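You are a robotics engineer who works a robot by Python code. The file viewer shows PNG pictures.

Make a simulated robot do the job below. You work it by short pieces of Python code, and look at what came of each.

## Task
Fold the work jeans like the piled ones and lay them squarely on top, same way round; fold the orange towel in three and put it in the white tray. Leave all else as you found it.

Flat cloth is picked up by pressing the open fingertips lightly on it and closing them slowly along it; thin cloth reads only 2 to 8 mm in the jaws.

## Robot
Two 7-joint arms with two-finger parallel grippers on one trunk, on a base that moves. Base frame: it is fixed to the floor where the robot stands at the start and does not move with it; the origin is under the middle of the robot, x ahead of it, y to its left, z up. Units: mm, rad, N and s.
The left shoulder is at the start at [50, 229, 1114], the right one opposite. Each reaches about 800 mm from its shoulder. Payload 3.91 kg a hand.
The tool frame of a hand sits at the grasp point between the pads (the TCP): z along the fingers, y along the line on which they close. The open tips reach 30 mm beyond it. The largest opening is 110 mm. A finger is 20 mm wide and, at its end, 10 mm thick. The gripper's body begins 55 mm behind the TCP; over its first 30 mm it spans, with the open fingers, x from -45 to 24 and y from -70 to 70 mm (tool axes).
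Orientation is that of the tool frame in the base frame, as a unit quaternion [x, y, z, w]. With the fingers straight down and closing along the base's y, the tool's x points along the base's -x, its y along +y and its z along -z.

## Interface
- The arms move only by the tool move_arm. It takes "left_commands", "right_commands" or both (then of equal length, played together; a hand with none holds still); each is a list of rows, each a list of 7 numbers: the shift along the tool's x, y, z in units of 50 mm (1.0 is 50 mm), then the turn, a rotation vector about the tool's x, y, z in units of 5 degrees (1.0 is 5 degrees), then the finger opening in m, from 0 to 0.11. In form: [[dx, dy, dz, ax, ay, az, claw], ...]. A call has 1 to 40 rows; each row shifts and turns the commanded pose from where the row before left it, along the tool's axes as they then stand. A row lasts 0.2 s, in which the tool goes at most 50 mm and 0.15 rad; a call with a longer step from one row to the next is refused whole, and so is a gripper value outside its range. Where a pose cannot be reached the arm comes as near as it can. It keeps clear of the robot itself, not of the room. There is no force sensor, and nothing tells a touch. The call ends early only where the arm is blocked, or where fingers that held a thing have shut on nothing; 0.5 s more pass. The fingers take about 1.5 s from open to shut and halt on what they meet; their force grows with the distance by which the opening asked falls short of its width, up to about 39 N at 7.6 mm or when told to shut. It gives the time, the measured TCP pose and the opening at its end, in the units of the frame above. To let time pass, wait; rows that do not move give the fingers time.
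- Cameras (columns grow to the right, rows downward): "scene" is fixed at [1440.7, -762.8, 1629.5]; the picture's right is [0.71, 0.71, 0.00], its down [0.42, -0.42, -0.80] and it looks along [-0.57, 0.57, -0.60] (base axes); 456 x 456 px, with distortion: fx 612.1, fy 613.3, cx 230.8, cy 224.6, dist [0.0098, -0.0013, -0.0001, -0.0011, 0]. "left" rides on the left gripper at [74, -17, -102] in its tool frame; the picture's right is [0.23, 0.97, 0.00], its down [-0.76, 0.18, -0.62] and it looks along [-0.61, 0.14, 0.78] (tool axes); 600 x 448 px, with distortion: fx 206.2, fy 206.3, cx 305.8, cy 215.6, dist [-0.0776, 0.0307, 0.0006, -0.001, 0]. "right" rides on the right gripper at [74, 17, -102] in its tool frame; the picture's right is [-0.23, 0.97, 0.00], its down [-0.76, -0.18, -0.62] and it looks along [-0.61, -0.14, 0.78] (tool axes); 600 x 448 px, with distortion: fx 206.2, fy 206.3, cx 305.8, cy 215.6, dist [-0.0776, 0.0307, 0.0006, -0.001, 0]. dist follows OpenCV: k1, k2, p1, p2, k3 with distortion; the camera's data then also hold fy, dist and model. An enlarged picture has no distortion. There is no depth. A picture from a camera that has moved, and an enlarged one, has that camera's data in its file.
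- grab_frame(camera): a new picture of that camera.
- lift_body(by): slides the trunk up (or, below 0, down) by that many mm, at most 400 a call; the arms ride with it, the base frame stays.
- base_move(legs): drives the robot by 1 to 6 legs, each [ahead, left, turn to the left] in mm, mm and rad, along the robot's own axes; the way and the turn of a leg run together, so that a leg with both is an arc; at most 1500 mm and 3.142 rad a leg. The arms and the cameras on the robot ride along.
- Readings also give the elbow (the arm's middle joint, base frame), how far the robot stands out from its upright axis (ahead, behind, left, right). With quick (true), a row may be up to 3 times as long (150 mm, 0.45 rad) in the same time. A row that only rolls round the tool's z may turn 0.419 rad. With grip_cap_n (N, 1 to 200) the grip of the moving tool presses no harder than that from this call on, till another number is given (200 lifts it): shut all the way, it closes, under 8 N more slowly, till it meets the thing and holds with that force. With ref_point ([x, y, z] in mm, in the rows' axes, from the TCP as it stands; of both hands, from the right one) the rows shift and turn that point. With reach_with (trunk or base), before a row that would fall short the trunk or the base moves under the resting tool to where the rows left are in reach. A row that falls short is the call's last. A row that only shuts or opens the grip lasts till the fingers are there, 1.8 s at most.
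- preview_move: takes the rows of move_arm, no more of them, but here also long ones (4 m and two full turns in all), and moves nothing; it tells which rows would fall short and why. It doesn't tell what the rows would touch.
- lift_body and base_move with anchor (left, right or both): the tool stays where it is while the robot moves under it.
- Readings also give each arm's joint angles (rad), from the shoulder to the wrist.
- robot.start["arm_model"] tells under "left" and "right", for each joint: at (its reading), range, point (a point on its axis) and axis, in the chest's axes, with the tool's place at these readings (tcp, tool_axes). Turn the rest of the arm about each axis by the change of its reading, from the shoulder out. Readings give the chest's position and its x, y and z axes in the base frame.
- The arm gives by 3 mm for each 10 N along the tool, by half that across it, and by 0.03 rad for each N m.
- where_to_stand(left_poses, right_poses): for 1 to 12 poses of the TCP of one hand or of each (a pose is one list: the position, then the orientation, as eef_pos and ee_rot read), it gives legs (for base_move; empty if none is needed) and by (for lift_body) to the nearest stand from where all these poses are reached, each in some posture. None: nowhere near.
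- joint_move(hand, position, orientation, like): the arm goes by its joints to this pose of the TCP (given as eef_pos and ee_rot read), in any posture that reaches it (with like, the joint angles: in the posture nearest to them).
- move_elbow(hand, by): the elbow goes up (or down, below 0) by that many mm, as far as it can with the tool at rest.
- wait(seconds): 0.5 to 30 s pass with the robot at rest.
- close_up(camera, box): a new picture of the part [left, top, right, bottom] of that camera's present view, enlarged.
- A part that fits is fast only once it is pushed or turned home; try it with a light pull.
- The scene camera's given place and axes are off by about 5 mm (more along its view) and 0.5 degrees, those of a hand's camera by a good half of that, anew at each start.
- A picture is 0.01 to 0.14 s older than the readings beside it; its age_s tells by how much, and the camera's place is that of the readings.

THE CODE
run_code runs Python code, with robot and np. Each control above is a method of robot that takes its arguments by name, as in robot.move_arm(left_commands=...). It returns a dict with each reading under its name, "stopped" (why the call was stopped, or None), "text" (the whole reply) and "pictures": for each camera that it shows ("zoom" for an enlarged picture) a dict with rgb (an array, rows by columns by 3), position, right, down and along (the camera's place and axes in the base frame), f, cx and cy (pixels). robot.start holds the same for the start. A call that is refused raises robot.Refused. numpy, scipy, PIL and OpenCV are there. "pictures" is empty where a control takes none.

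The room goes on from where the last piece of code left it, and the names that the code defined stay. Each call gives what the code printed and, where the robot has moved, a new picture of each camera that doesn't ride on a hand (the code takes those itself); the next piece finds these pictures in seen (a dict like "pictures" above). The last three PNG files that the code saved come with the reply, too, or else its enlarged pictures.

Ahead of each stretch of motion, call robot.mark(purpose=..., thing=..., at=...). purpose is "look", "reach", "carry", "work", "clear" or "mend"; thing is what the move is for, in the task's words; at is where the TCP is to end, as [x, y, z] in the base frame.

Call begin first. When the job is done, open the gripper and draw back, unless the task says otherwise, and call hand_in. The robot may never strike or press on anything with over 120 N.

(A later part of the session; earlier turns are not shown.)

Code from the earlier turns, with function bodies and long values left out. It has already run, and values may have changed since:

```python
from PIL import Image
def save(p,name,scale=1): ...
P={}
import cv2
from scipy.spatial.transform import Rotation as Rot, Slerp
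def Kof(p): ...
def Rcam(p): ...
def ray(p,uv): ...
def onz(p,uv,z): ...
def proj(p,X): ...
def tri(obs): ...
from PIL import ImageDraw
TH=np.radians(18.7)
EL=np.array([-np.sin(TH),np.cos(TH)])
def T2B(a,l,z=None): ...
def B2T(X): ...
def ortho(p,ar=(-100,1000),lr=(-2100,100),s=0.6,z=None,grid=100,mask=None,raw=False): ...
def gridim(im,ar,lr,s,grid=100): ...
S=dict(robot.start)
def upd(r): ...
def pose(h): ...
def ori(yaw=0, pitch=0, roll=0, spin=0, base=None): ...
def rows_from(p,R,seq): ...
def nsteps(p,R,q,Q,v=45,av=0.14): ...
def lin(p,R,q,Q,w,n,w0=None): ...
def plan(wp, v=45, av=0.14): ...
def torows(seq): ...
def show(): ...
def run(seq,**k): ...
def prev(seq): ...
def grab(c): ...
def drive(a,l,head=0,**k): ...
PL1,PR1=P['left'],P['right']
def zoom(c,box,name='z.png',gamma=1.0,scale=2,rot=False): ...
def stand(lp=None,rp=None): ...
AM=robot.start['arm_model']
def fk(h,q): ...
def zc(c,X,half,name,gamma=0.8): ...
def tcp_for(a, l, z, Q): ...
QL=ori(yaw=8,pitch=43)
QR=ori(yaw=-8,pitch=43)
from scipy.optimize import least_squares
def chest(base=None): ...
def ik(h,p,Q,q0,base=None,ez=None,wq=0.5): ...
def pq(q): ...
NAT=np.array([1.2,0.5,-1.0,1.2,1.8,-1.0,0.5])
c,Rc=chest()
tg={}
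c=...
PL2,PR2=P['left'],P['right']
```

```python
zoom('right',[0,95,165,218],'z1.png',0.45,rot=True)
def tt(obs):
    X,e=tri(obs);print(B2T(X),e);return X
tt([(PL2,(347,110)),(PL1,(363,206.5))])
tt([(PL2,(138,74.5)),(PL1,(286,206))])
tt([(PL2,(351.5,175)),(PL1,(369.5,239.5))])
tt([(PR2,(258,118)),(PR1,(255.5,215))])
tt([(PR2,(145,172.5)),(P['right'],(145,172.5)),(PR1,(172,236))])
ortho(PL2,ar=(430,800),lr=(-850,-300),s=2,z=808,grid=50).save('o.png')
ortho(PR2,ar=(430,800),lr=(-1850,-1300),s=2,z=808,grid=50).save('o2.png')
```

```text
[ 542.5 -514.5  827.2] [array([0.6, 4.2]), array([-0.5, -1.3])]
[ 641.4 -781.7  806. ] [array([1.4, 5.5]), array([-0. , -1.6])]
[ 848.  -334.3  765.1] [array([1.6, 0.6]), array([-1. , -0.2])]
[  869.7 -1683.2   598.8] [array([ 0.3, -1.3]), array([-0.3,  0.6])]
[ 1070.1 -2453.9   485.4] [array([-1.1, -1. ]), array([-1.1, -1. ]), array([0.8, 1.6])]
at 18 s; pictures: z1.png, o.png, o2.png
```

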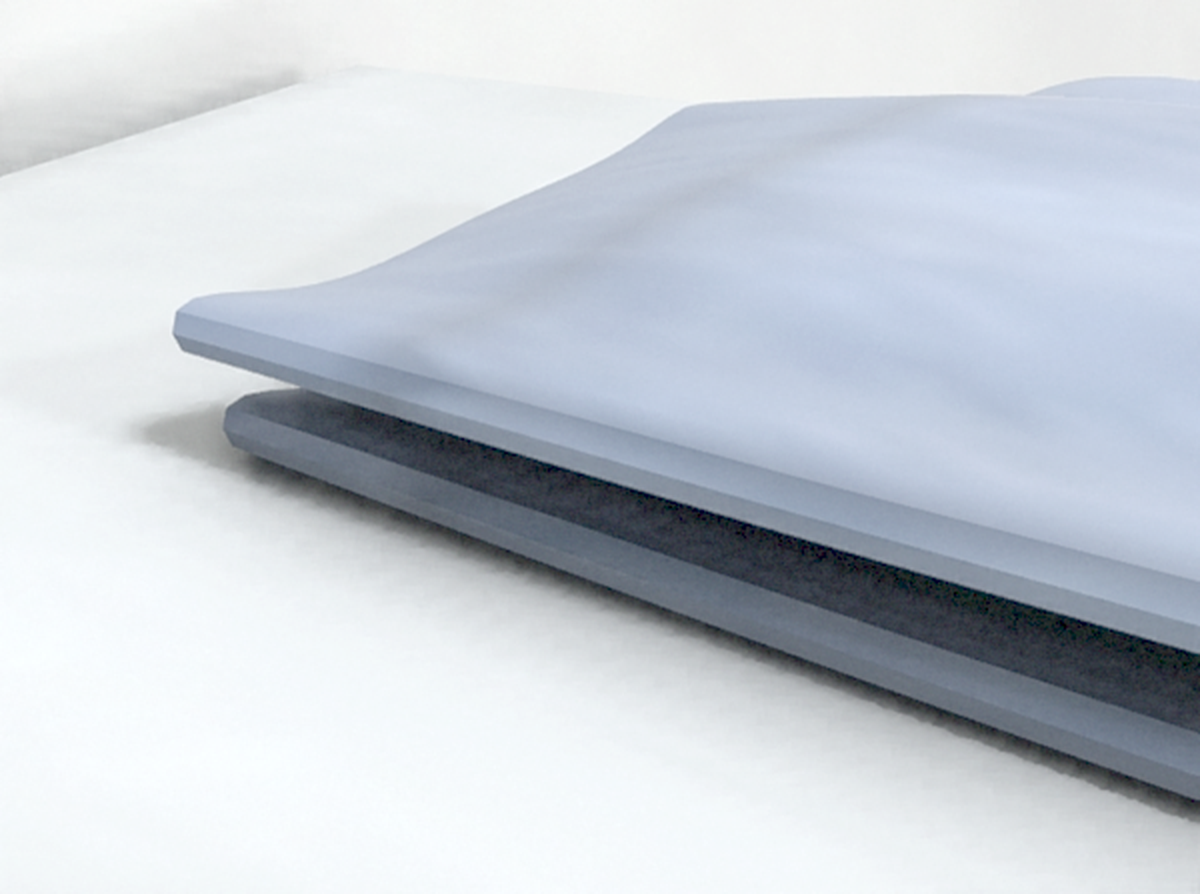

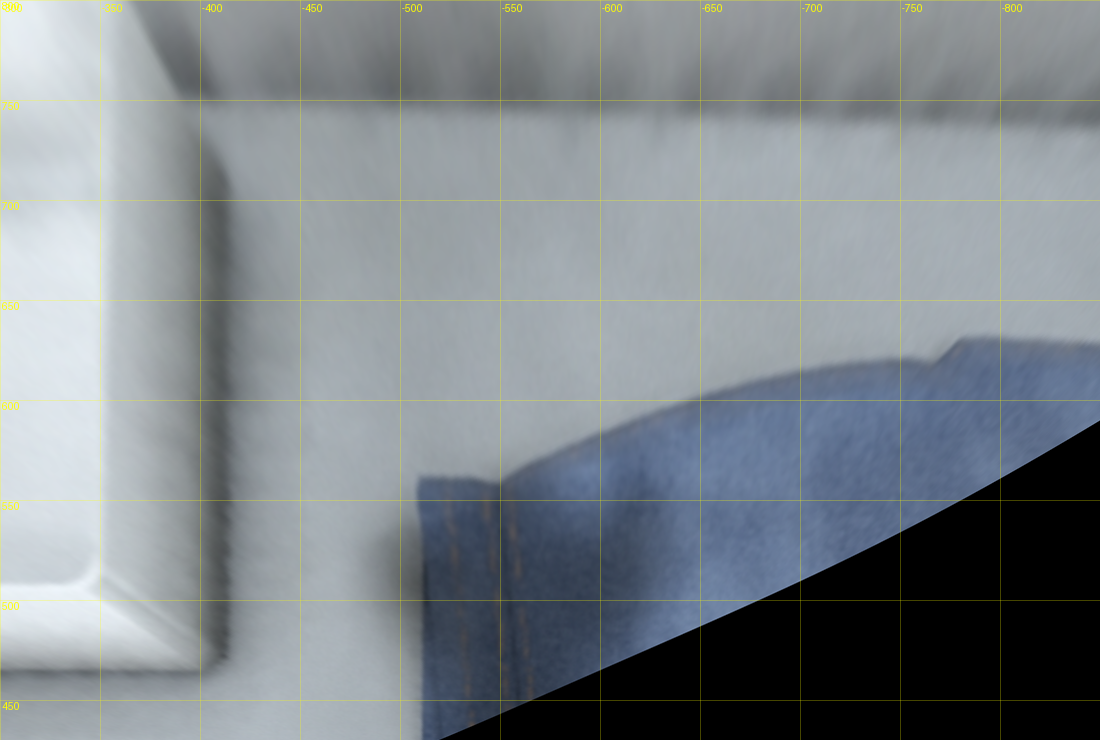

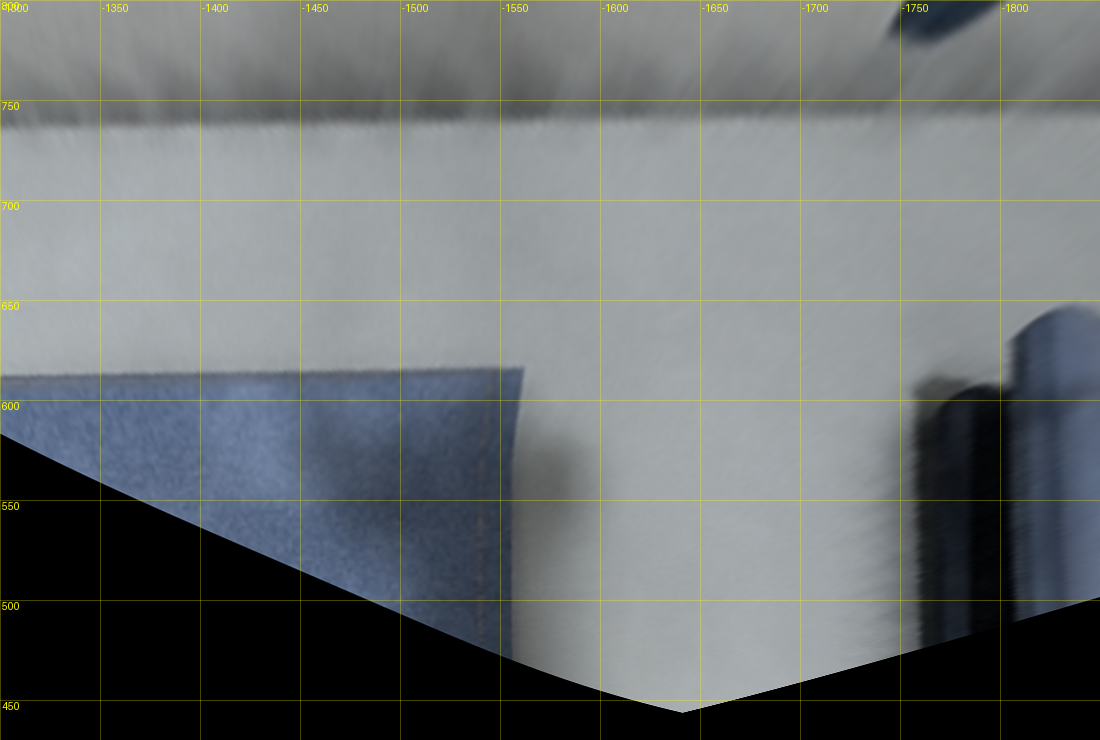

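```python
for h,p in(('left',PL2),('right',PR2)):
    t,R=pose(h)
    X=t+R.apply([[10,-55,30],[-10,-55,30],[10,55,30],[-10,55,30]])
    print(h,proj(p,X)*2+.5,B2T(p['position']))
    Z=robot.close_up(camera=h,box=[180,110,440,304])['pictures']['zoom']
    im=Image.fromarray(Z['rgb']).resize((1200,896),Image.LANCZOS);dr=ImageDraw.Draw(im)
    for u in proj(Z,X)*2+.5: dr.ellipse([u[0]-3,u[1]-3,u[0]+3,u[1]+3],outline='red')
    im.save(h+'.png')
    print({k:v for k,v in Z.items() if k!='rgb'})
```

```text
left [[461.8 307.4]
 [461.1 359.1]
 [765.  371.9]
 [743.  414.1]] [ 338.4 -606.8  994.4]
{'position': array([891.1,  60.7, 994.4]), 'right': array([-0.6,  0.8, -0.2]), 'down': array([0. , 0.2, 1. ]), 'along': array([ 0.8,  0.6, -0.2]), 'f': 455.6, 'cx': 289.2, 'cy': 243.9, 'age_s': 0.084}
right [[462.5 376.2]
 [484.4 418. ]
 [763.2 311.8]
 [764.  362.6]] [  387.  -1449.2   993. ]
{'position': array([1207.2, -721.6,  993. ]), 'right': array([-0. ,  1. ,  0.2]), 'down': array([ 0.2, -0.2,  1. ]), 'along': array([ 1. ,  0. , -0.2]), 'f': 455.6, 'cx': 289.2, 'cy': 243.9, 'age_s': 0.094}
at 18 s; pictures: left.png, right.png
```

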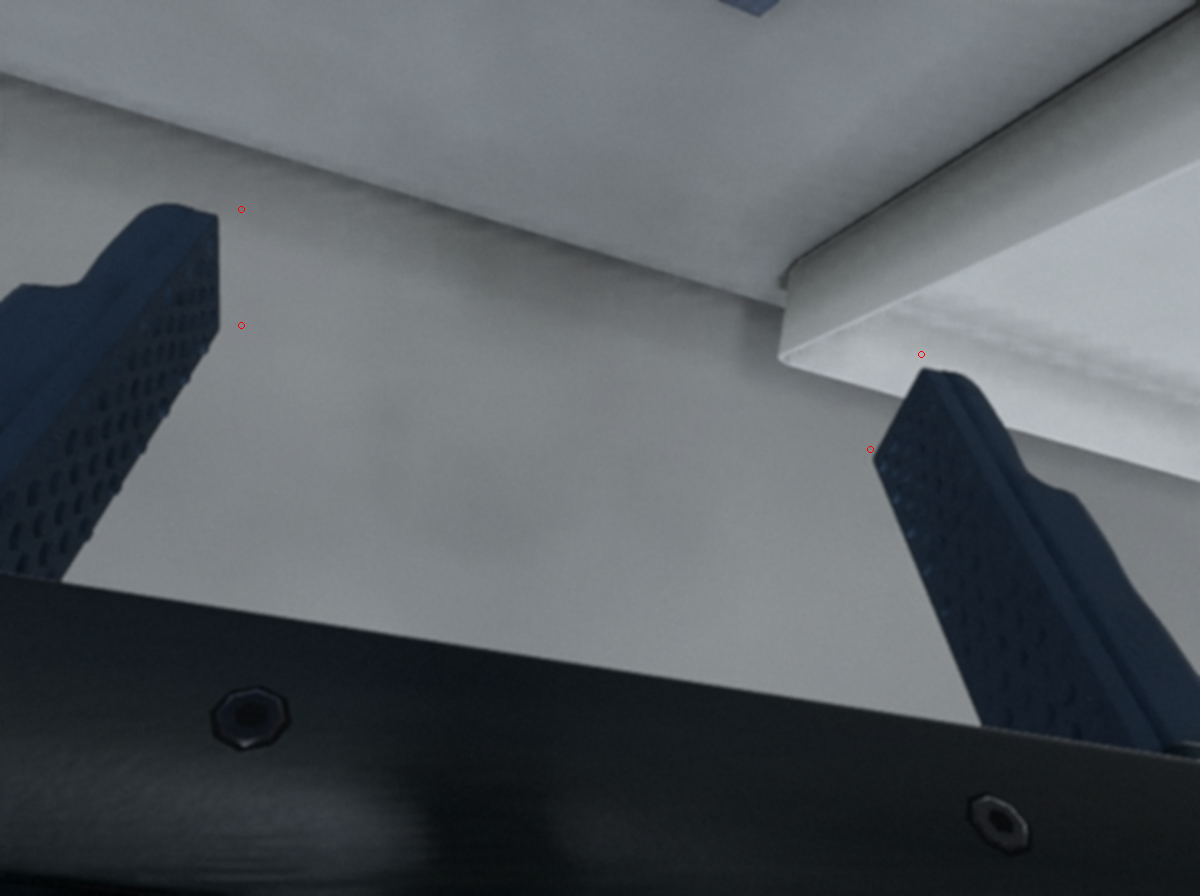

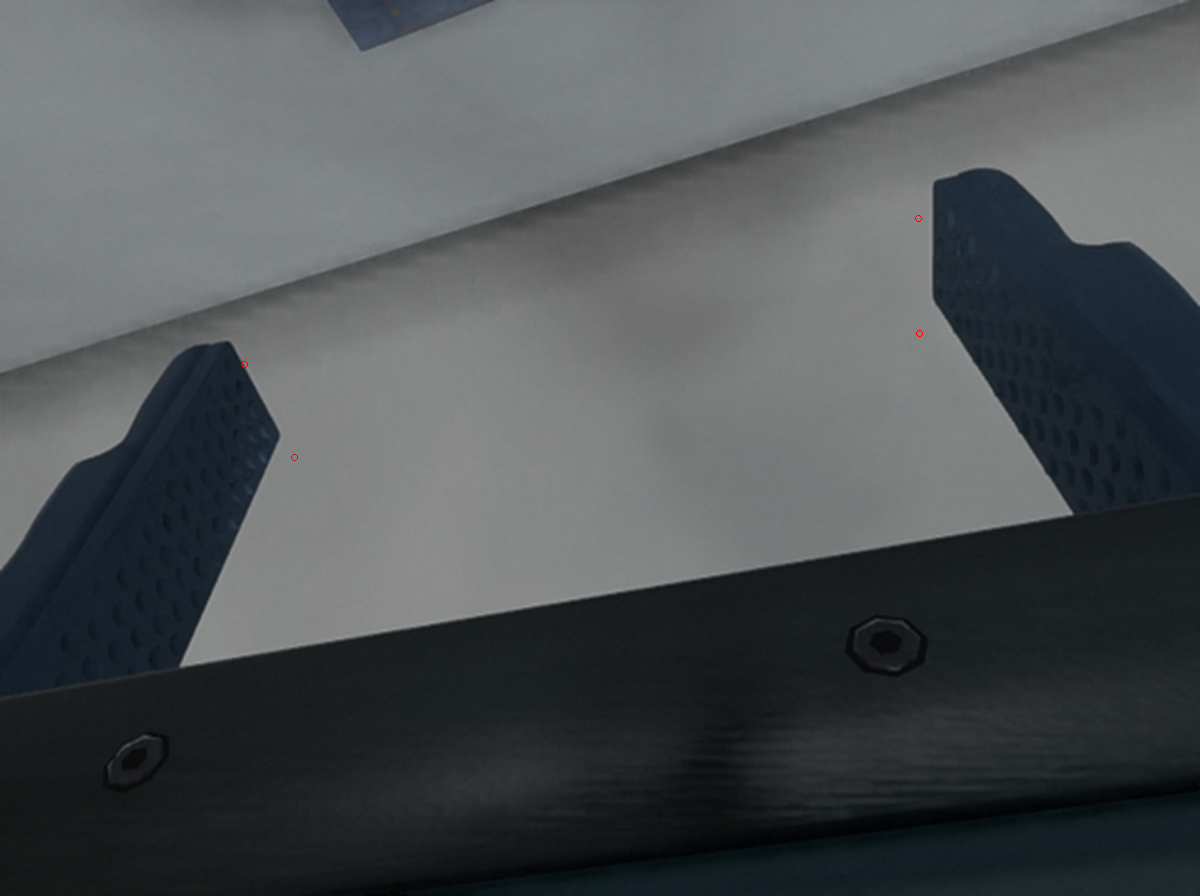

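```python
seq=plan({'left':[(tcp_for(548,-562,835,QL),QL,0.07)],'right':[(tcp_for(600,-1502,835,QR),QR,0.07)]},v=30)
robot.mark(purpose='reach',thing='work jeans, far waist corner and far hem',at=tcp_for(600,-1502,802,QR).tolist())
run(seq);show()
def tip(h):
    p,Q=pose(h);x=Q.apply([1,0,0]);s=-np.sign(x[2])*min(1,abs(x[2])/0.1)
    return B2T(p+Q.apply([10*s,0,30]))
print(tip('left'),tip('right'))
for c in('left','right'):
    P[c]=grab(c);save(P[c],c+'.png',2)
PL3,PR3=P['left'],P['right']
```

```text
left T [ 534.7 -564.1  864. ] w 69.9 zaxis [0.67, 0.09, -0.73] q [1.066, 0.817, -0.883, 0.808, 1.107, -0.796, 0.019] elbow [ 110.9 -636.1 1018.9]
right T [  586.5 -1499.2   863.7] w 69.9 zaxis [0.68, -0.09, -0.73] q [1.21, 0.627, -1.133, 0.726, 1.03, -0.759, 0.269] elbow [  158.8 -1476.8  1031. ]
base T [ -137.7 -1079.5  1115.9] head 0.1 out [760.0, 300.0, 570.0, 460.0] t 19.4 stopped None
[ 547.7 -562.2  835.2] [  599.7 -1501.    835. ]
at 19 s; pictures: scene, left.png, right.png
```

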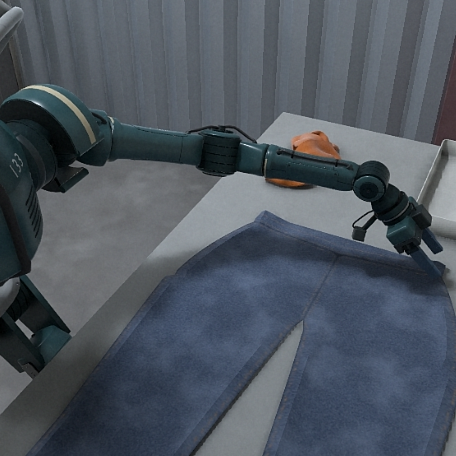

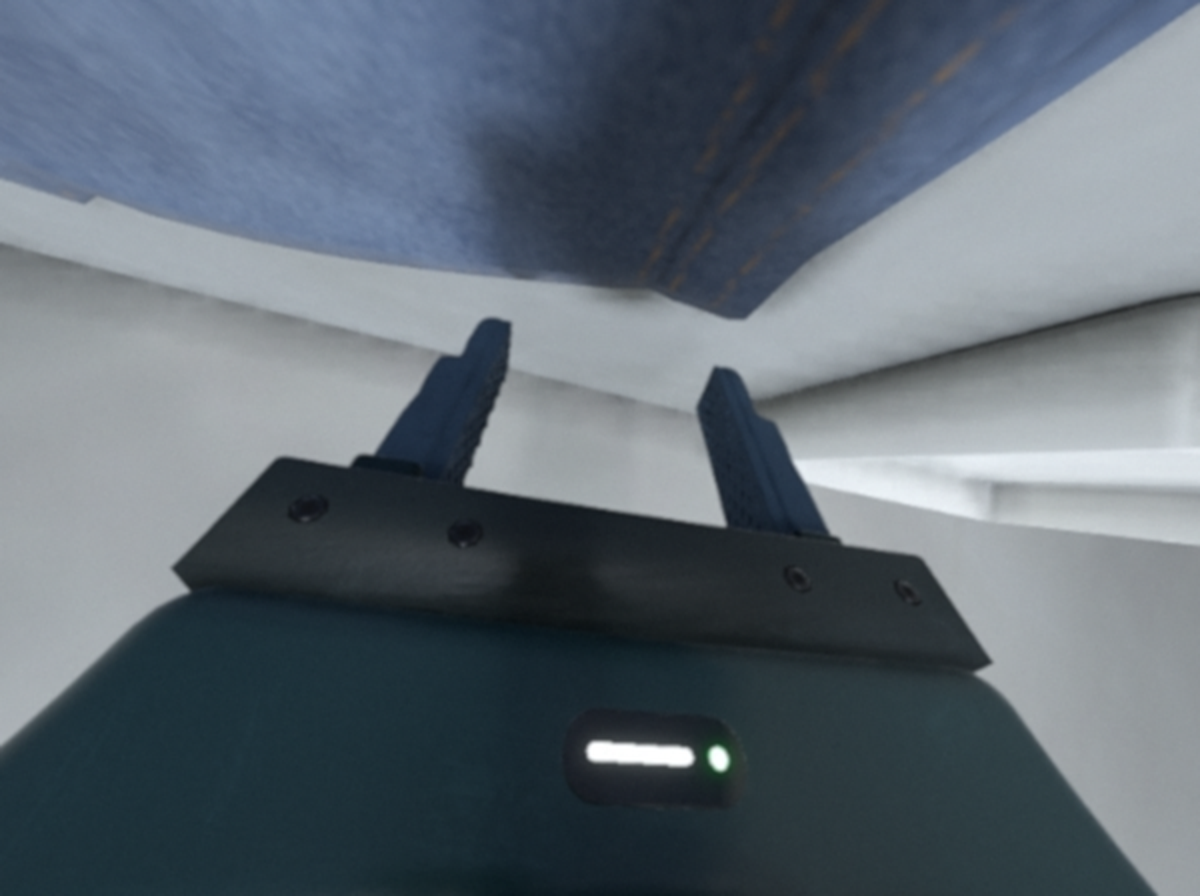

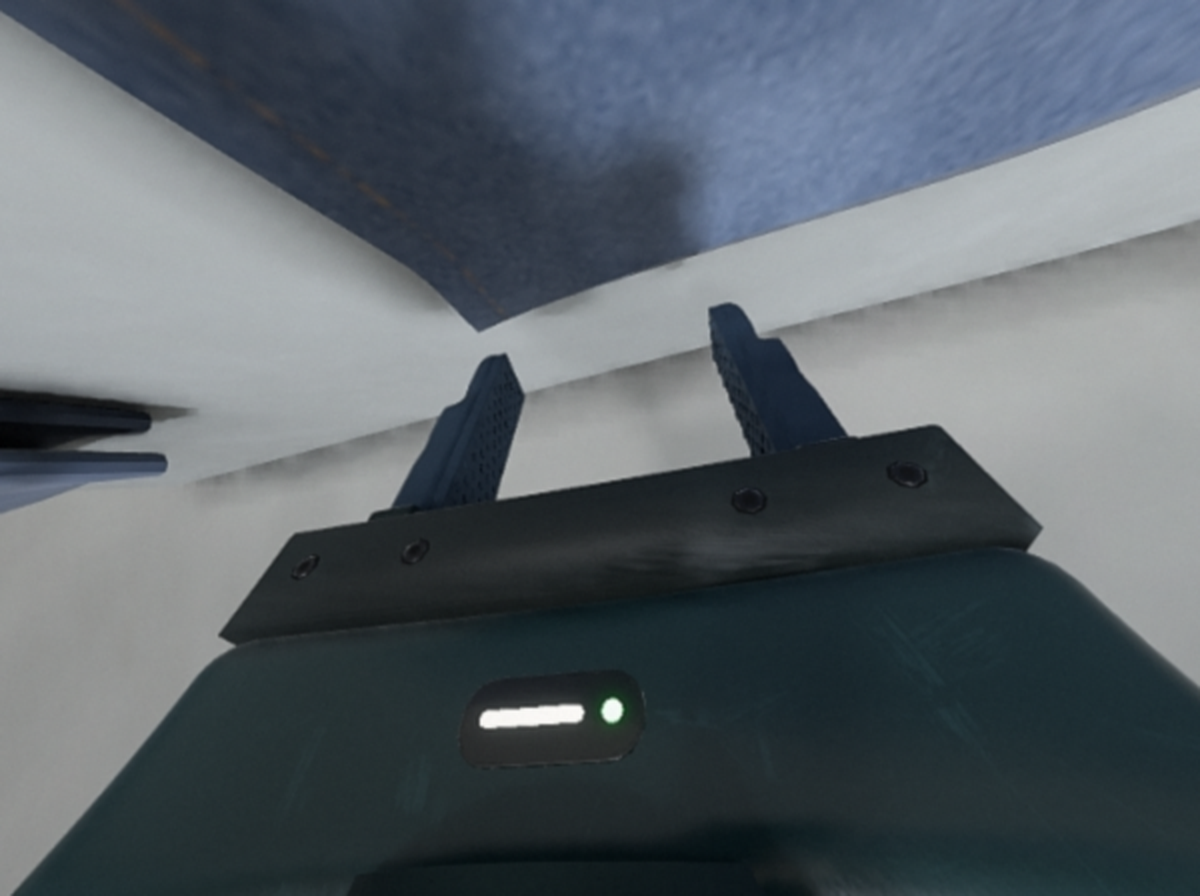

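```python
tt([(PL2,(347,110)),(PL3,(372,159.5))])
tt([(PL2,(320,99)),(PL3,(326,144.5))])
tt([(PL2,(138,74.5)),(PL3,(43,101))])
tt([(PR2,(258,118)),(PR3,(239.5,165.5))])
tt([(PR2,(145,172.5)),(PR3,(83,231))])
tt([(PR2,(139,159)),(PR3,(75,211))])
def planez(pa,pb,ar,lr,zs=np.arange(794,824,1.)):
    out=[]
    for z in zs:
        g=[cv2.cvtColor(ortho(p,ar,lr,2,z,raw=True),cv2.COLOR_RGB2GRAY).astype(np.float32) for p in(pa,pb)]
        g=[cv2.GaussianBlur(x,(0,0),2)/(cv2.GaussianBlur(x,(0,0),10)+1) for x in g]
        m=cv2.matchTemplate(g[0],g[1][:,12:-12],cv2.TM_CCOEFF_NORMED);out.append((round(float(m.max()),2),z,int(m.argmax())-12))
    return sorted(out)[::-1][:3]
print(planez(PL2,PL3,(490,540),(-600,-525)),planez(PR2,PR3,(530,590),(-1548,-1470)))
zoom('right',[0,160,110,260],'z1.png',0.4,rot=True)
```

```text
[ 557.7 -508.5  808.1] [array([ 0.6, -0.3]), array([-0.9,  0.5])]
[ 564.5 -547.   802.8] [array([-0.8,  0.1]), array([ 1.2, -0.2])]
[ 638.3 -784.   800.1] [array([-0.4, -0.7]), array([1.2, 1.1])]
[  616.6 -1561.6   807.1] [array([-0.2, -0.1]), array([0.4, 0.1])]
[  608.3 -1773.    830.3] [array([-0.4, -0.3]), array([0.7, 0.3])]
[  605.  -1781.9   805. ] [array([-0.3, -0.2]), array([0.5, 0.3])]
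[(0.9, np.float64(808.0), -6), (0.9, np.float64(807.0), -6), (0.9, np.float64(806.0), -5)] [(0.51, np.float64(794.0), 1), (0.49, np.float64(795.0), 2), (0.47, np.float64(796.0), 2)]
at 19 s; pictures: z1.png
```

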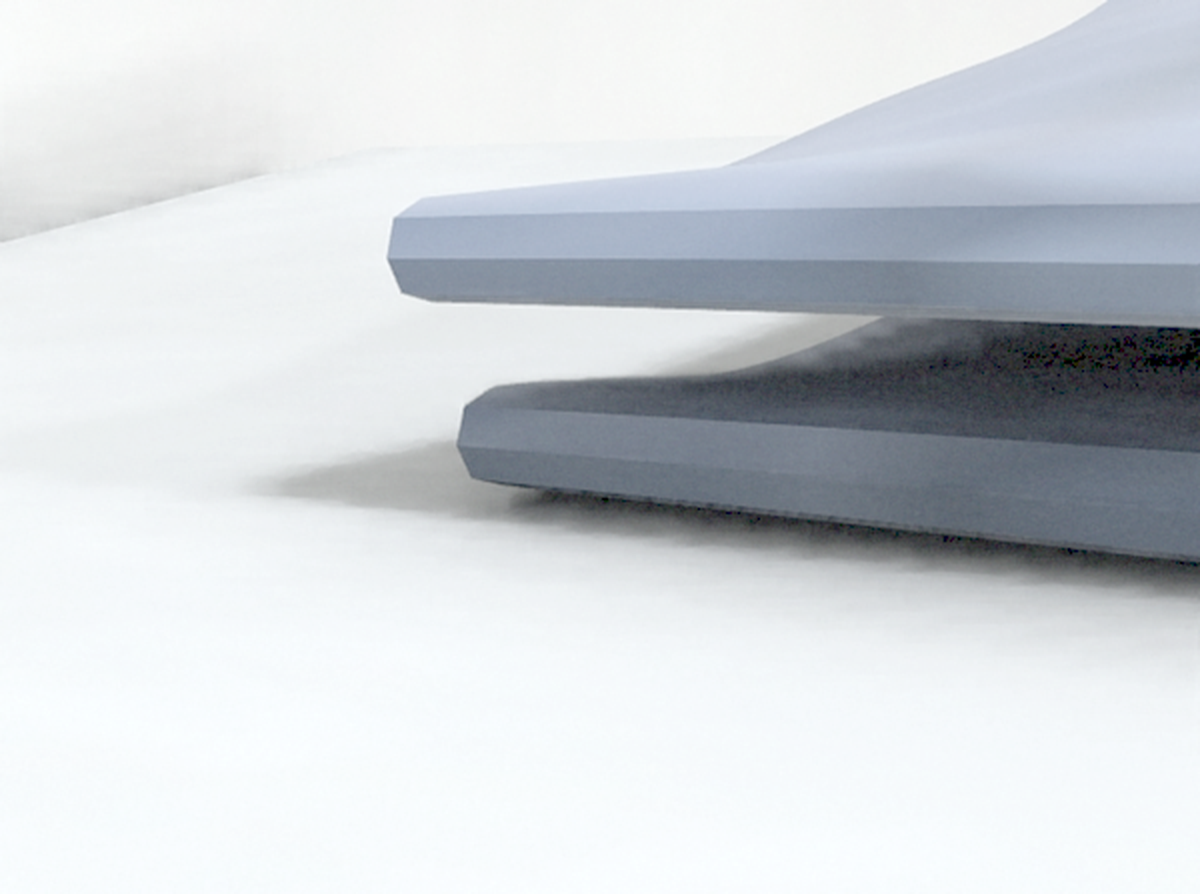

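```python
seq=plan({'left':[(tcp_for(548,-562,793,QL),QL,0.07)],'right':[(tcp_for(602,-1504,793,QR),QR,0.07)]},v=12)
prev(seq)
run(seq);show()
print(tip('left'),tip('right'))
for c in('left','right'):
    P[c]=grab(c);zoom(c,[170,90,450,300],c+'.png',0.7,rot=True)
```

```text
every row is in reach
left T [ 535.9 -564.   828. ] w 69.9 zaxis [0.68, 0.11, -0.72] q [1.023, 0.763, -0.873, 0.716, 1.107, -0.702, -0.024] elbow [ 116.3 -648.3 1004.9]
right T [  588.6 -1501.9   826.6] w 69.9 zaxis [0.68, -0.1, -0.73] q [1.171, 0.55, -1.11, 0.571, 1.056, -0.665, 0.188] elbow [  165.5 -1456.9  1018.1]
base T [ -137.7 -1079.5  1116.1] head 0.1 out [760.0, 300.0, 570.0, 470.0] t 20.8 stopped None
[ 549.2 -561.8  799.4] [  601.9 -1503.7   797.9]
at 21 s; pictures: scene, left.png, right.png
```

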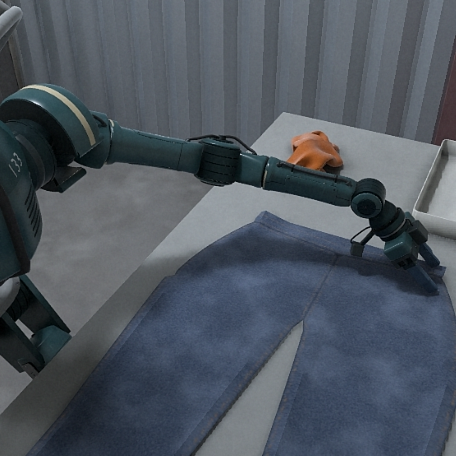

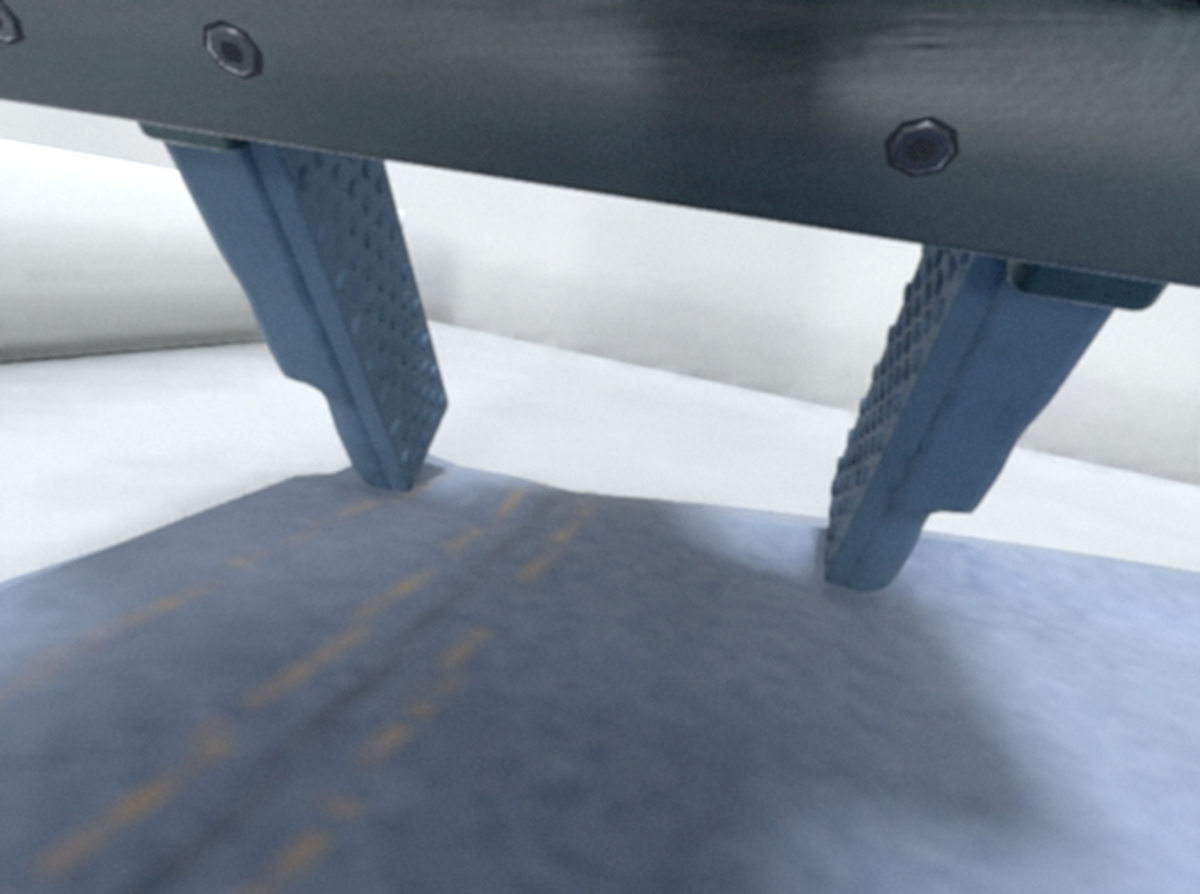

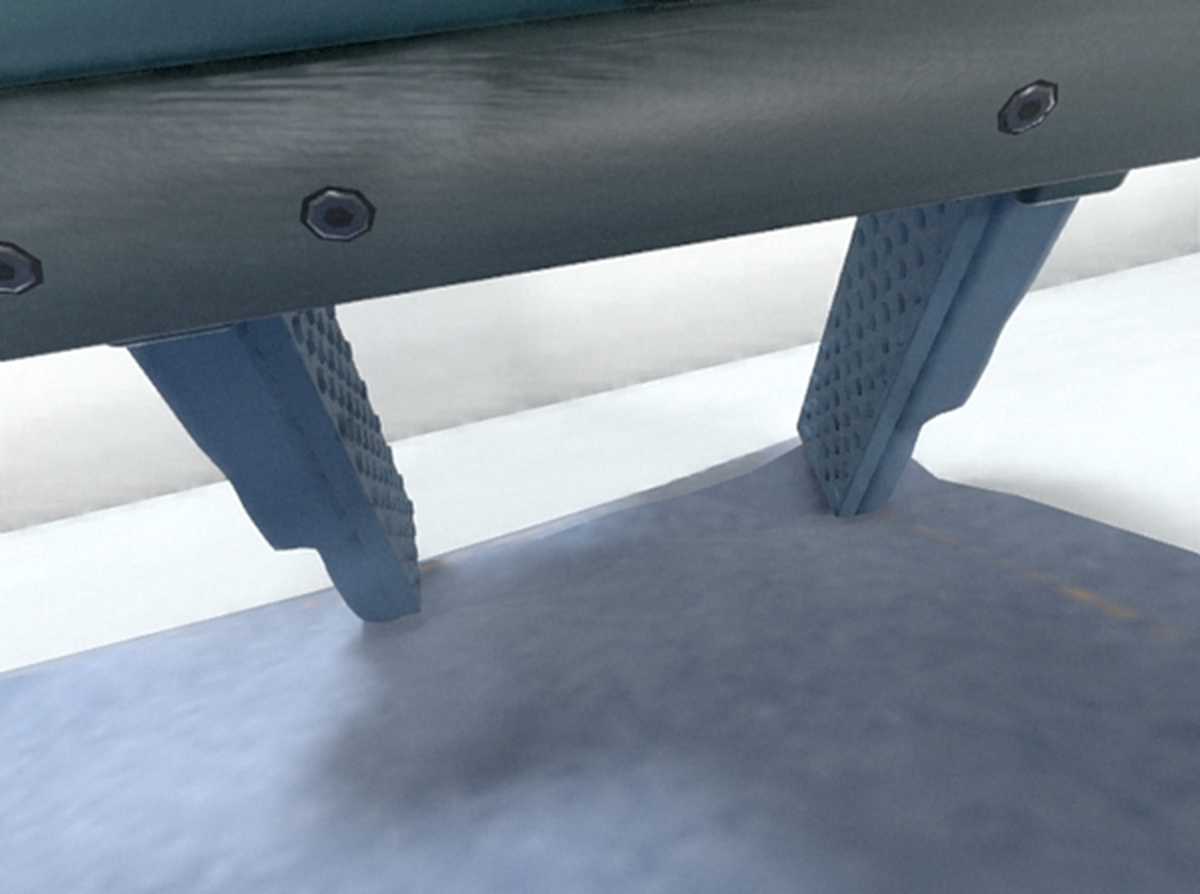

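```python
robot.mark(purpose='work',thing='work jeans, pinch far waist corner and far hem',at=tcp_for(606,-1472,798,QR).tolist())
ws=np.linspace(0.07,0,9)[1:]
def closerows(ws,dy,dz=0,extra=2):
    n=len(ws);return [[0,dy/50/n,dz/50/n,0,0,0,float(w)] for w in ws]+[[0,0,0,0,0,0,float(ws[-1])]]*extra
r=upd(robot.move_arm(left_commands=closerows(ws,-30),right_commands=closerows(ws,30)));show()
print(tip('left'),tip('right'))
for c in('left','right'):
    P[c]=grab(c);zoom(c,[170,90,450,300],c+'.png',0.7,rot=True)
```

```text
left T [ 539.8 -592.7  828.2] w 4.9 zaxis [0.69, 0.1, -0.72] q [1.0, 0.763, -0.888, 0.817, 1.019, -0.716, 0.122] elbow [ 114.1 -648.8 1000.1]
right T [  593.4 -1472.7   826.5] w 4.1 zaxis [0.68, -0.1, -0.73] q [1.171, 0.525, -1.131, 0.623, 0.972, -0.689, 0.311] elbow [  169.1 -1449.8  1016.2]
base T [ -137.7 -1079.5  1115.8] head 0.1 out [760.0, 300.0, 540.0, 440.0] t 23.0 stopped None
[ 553.3 -590.8  799.7] [  606.5 -1474.7   797.8]
at 23 s; pictures: scene, left.png, right.png
```

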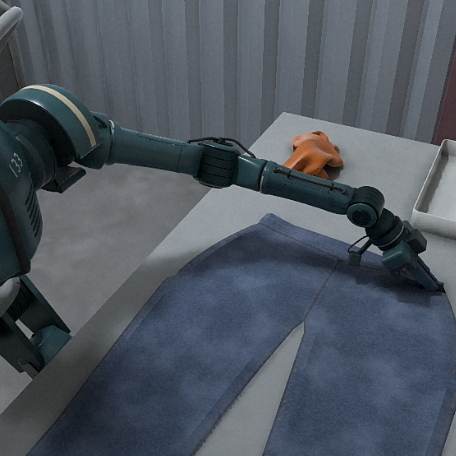

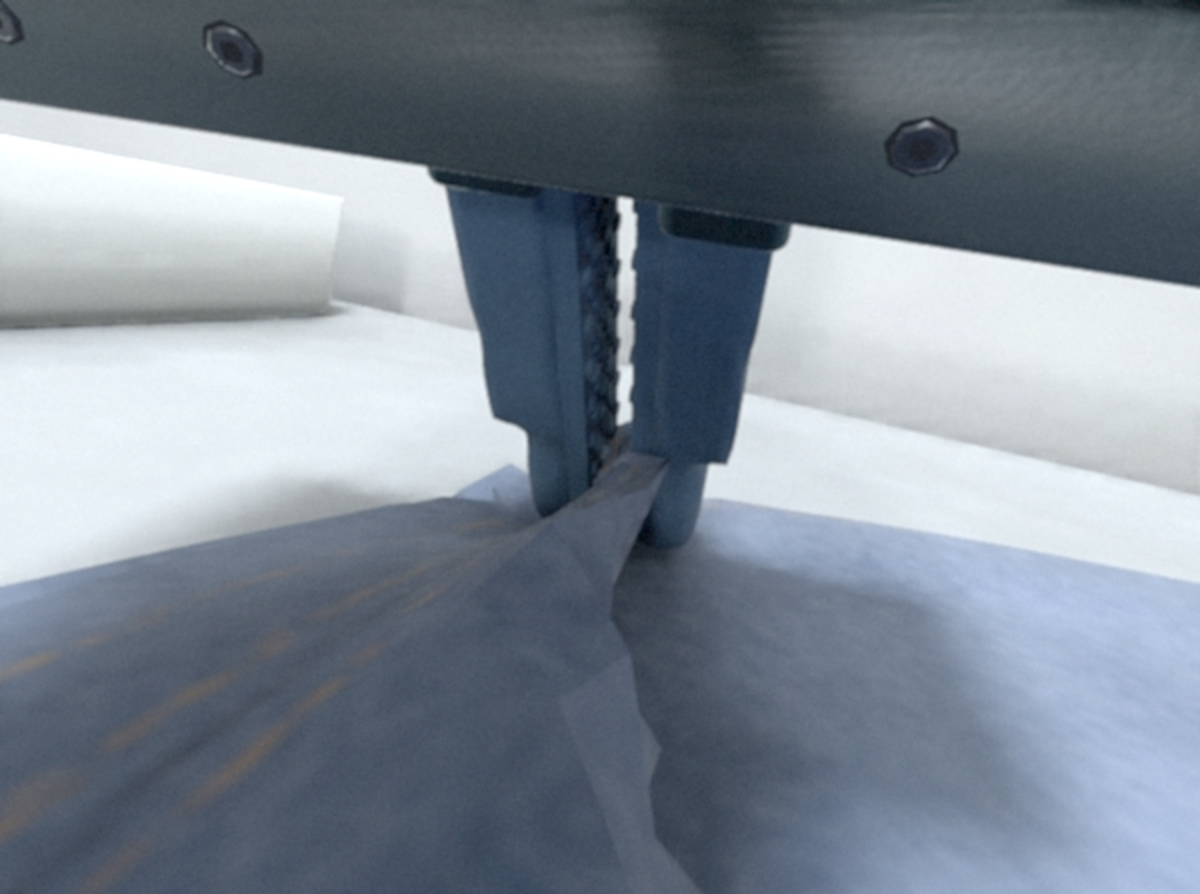

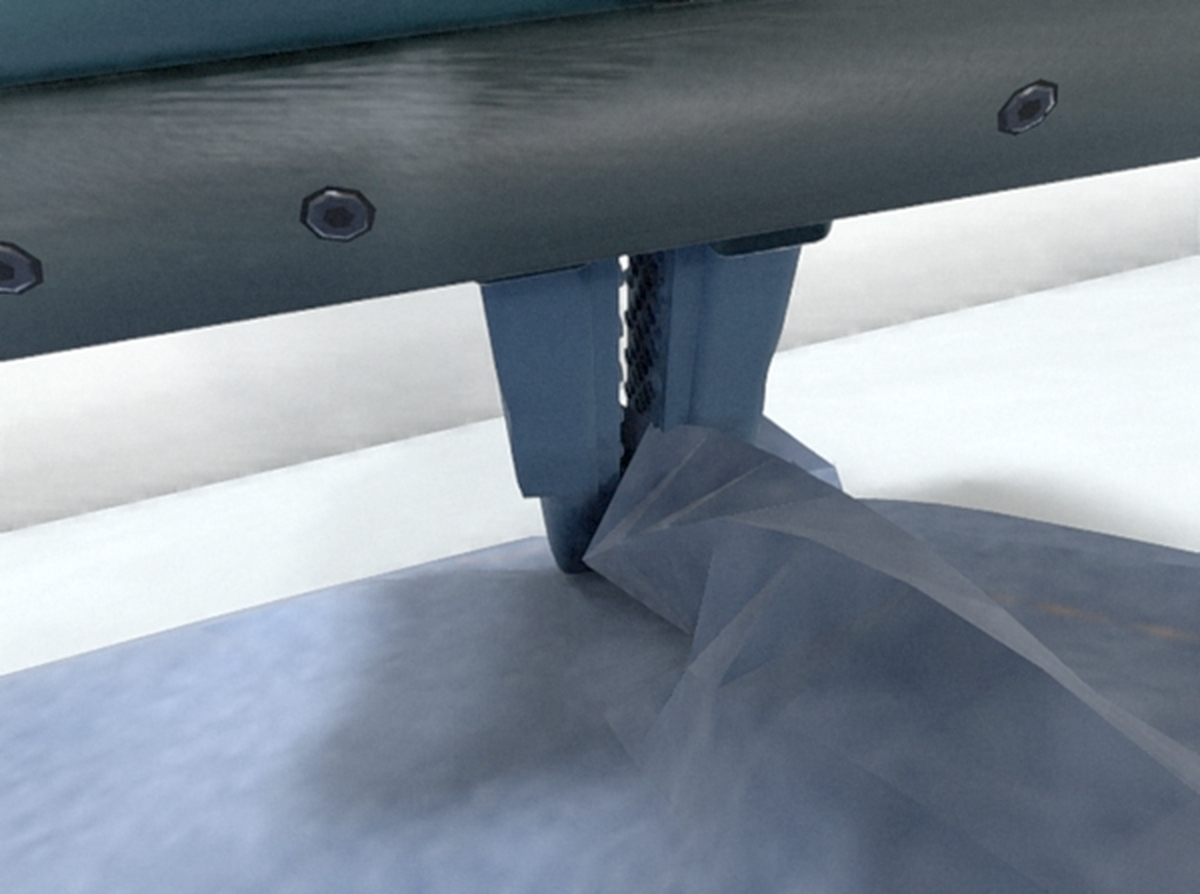

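```python
def tcp2(a,l,z,Q): return T2B(a,l,z)-Q.apply([10,0,30])
def tip2(h):
    p,Q=pose(h);return B2T(p+Q.apply([10,0,30]))
ortho(grab('scene'),ar=(0,700),lr=(-1250,-400),s=1.2,z=803).save('o0.png')
AC=350.;rL=203.;rR=256.
seq={'left':[],'right':[]}
for i,ph in enumerate(np.linspace(0,70,11)[1:]):
    t=ph/70;c_,s_=np.cos(np.radians(ph)),np.sin(np.radians(ph))
    Ql=ori(yaw=8*(1-t),pitch=43+9*t);Qr=ori(yaw=-8*(1-t),pitch=43+9*t)
    seq['left'].append((tcp2(AC+rL*c_-6*s_,-591,803+0.9*rL*s_,Ql),Ql,0))
    seq['right'].append((tcp2(AC+rR*c_-6*s_,-1474,803+0.9*rR*s_,Qr),Qr,0))
robot.mark(purpose='work',thing='work jeans, fold far leg over near leg',at=tcp2(105,-1474,825,QR).tolist())
prev(seq);run(seq);show()
for h in seq: print(B2T(pose(h)[0])-B2T(seq[h][-1][0]),np.degrees((seq[h][-1][1].inv()*pose(h)[1]).as_rotvec()))
for c in('left','right'):
    P[c]=grab(c);Image.fromarray(P[c]['rgb'][::-1,::-1]).resize((1200,896),Image.LANCZOS).save(c+'.png')
```

```text
every row is in reach
left T [ 399.8 -592.3  996.5] w 4.6 zaxis [0.78, -0.01, -0.63] q [0.857, 1.459, -0.791, 1.71, 1.278, -0.784, 0.3] elbow [ -44.1 -545.5 1094. ]
right T [  415.9 -1475.1  1042.5] w 4.1 zaxis [0.78, 0.01, -0.62] q [1.246, 1.318, -1.044, 1.864, 1.084, -1.016, 0.609] elbow [    3.3 -1605.7  1094. ]
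base T [ -137.7 -1079.5  1114.9] head 0.1 out [580.0, 300.0, 590.0, 590.0] t 25.5 stopped None
[ 3.5 -1.3 -4.5] [0.4 1.  0.1]
[ 1.5 -1.1 -3.4] [-0.5  0.4  0.1]
at 27 s; pictures: scene, o0.png, left.png, right.png
```

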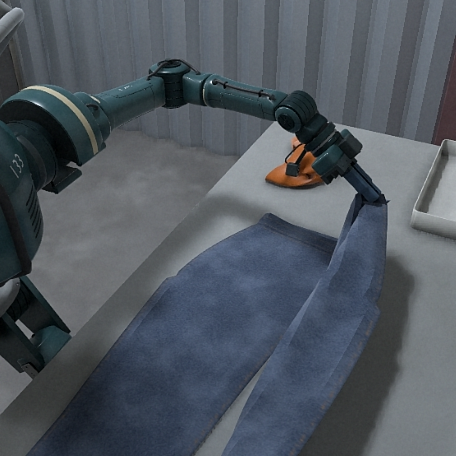

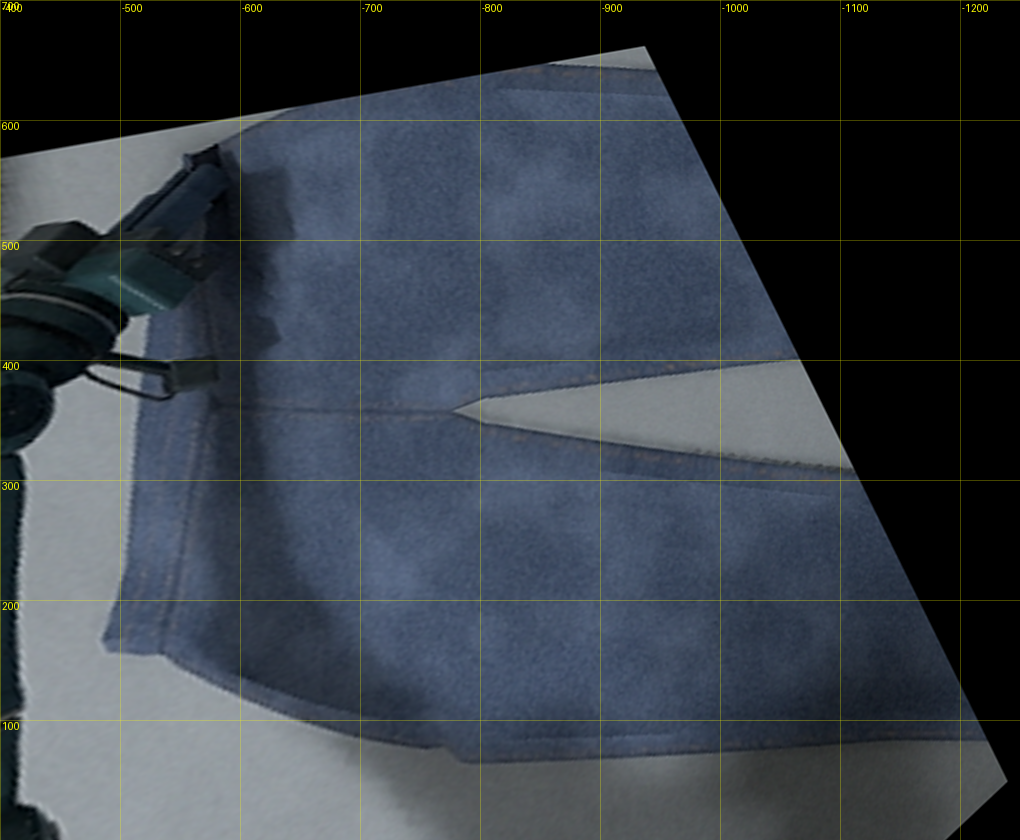

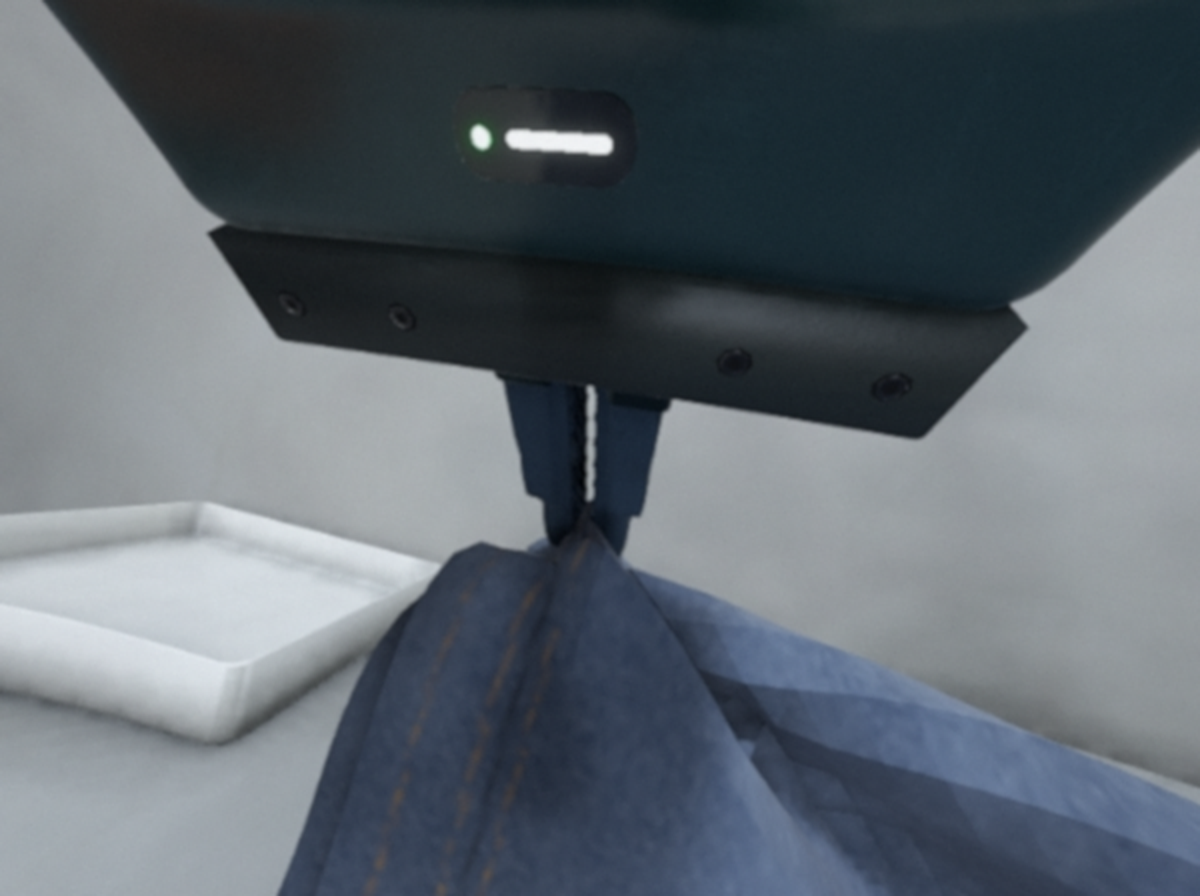

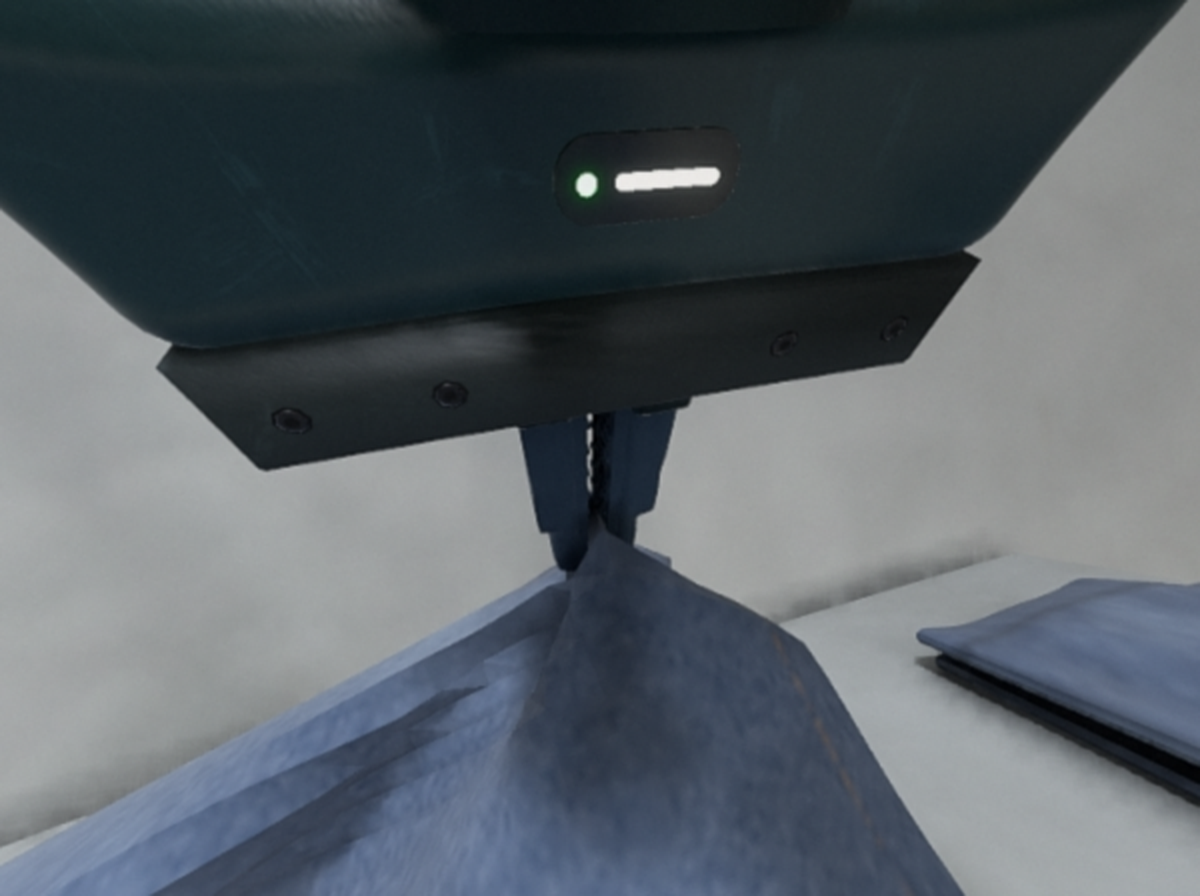

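```python
ps=grab('scene')
def onl(p,uv,l):
    v=ray(p,uv)[0];o=p['position'];t=(l-B2T(o)[1])/(v[:2]@EL);return B2T(o+v*t)
print(onl(ps,(379,308),-790),tip2('left'),tip2('right'))
zoom('scene',[180,170,456,446],'z1.png',0.8,scale=2.5)
for c in('left','right'):
    zoom(c,[0,0,300,224] if c=='left' else [300,0,600,224],c+'.png',0.8,rot=True)
```

```text
[ 489.7 -790.   904.9] [ 416.8 -592.6  969.8] [  433.2 -1474.8  1016. ]
at 31 s; pictures: z1.png, left.png, right.png
```

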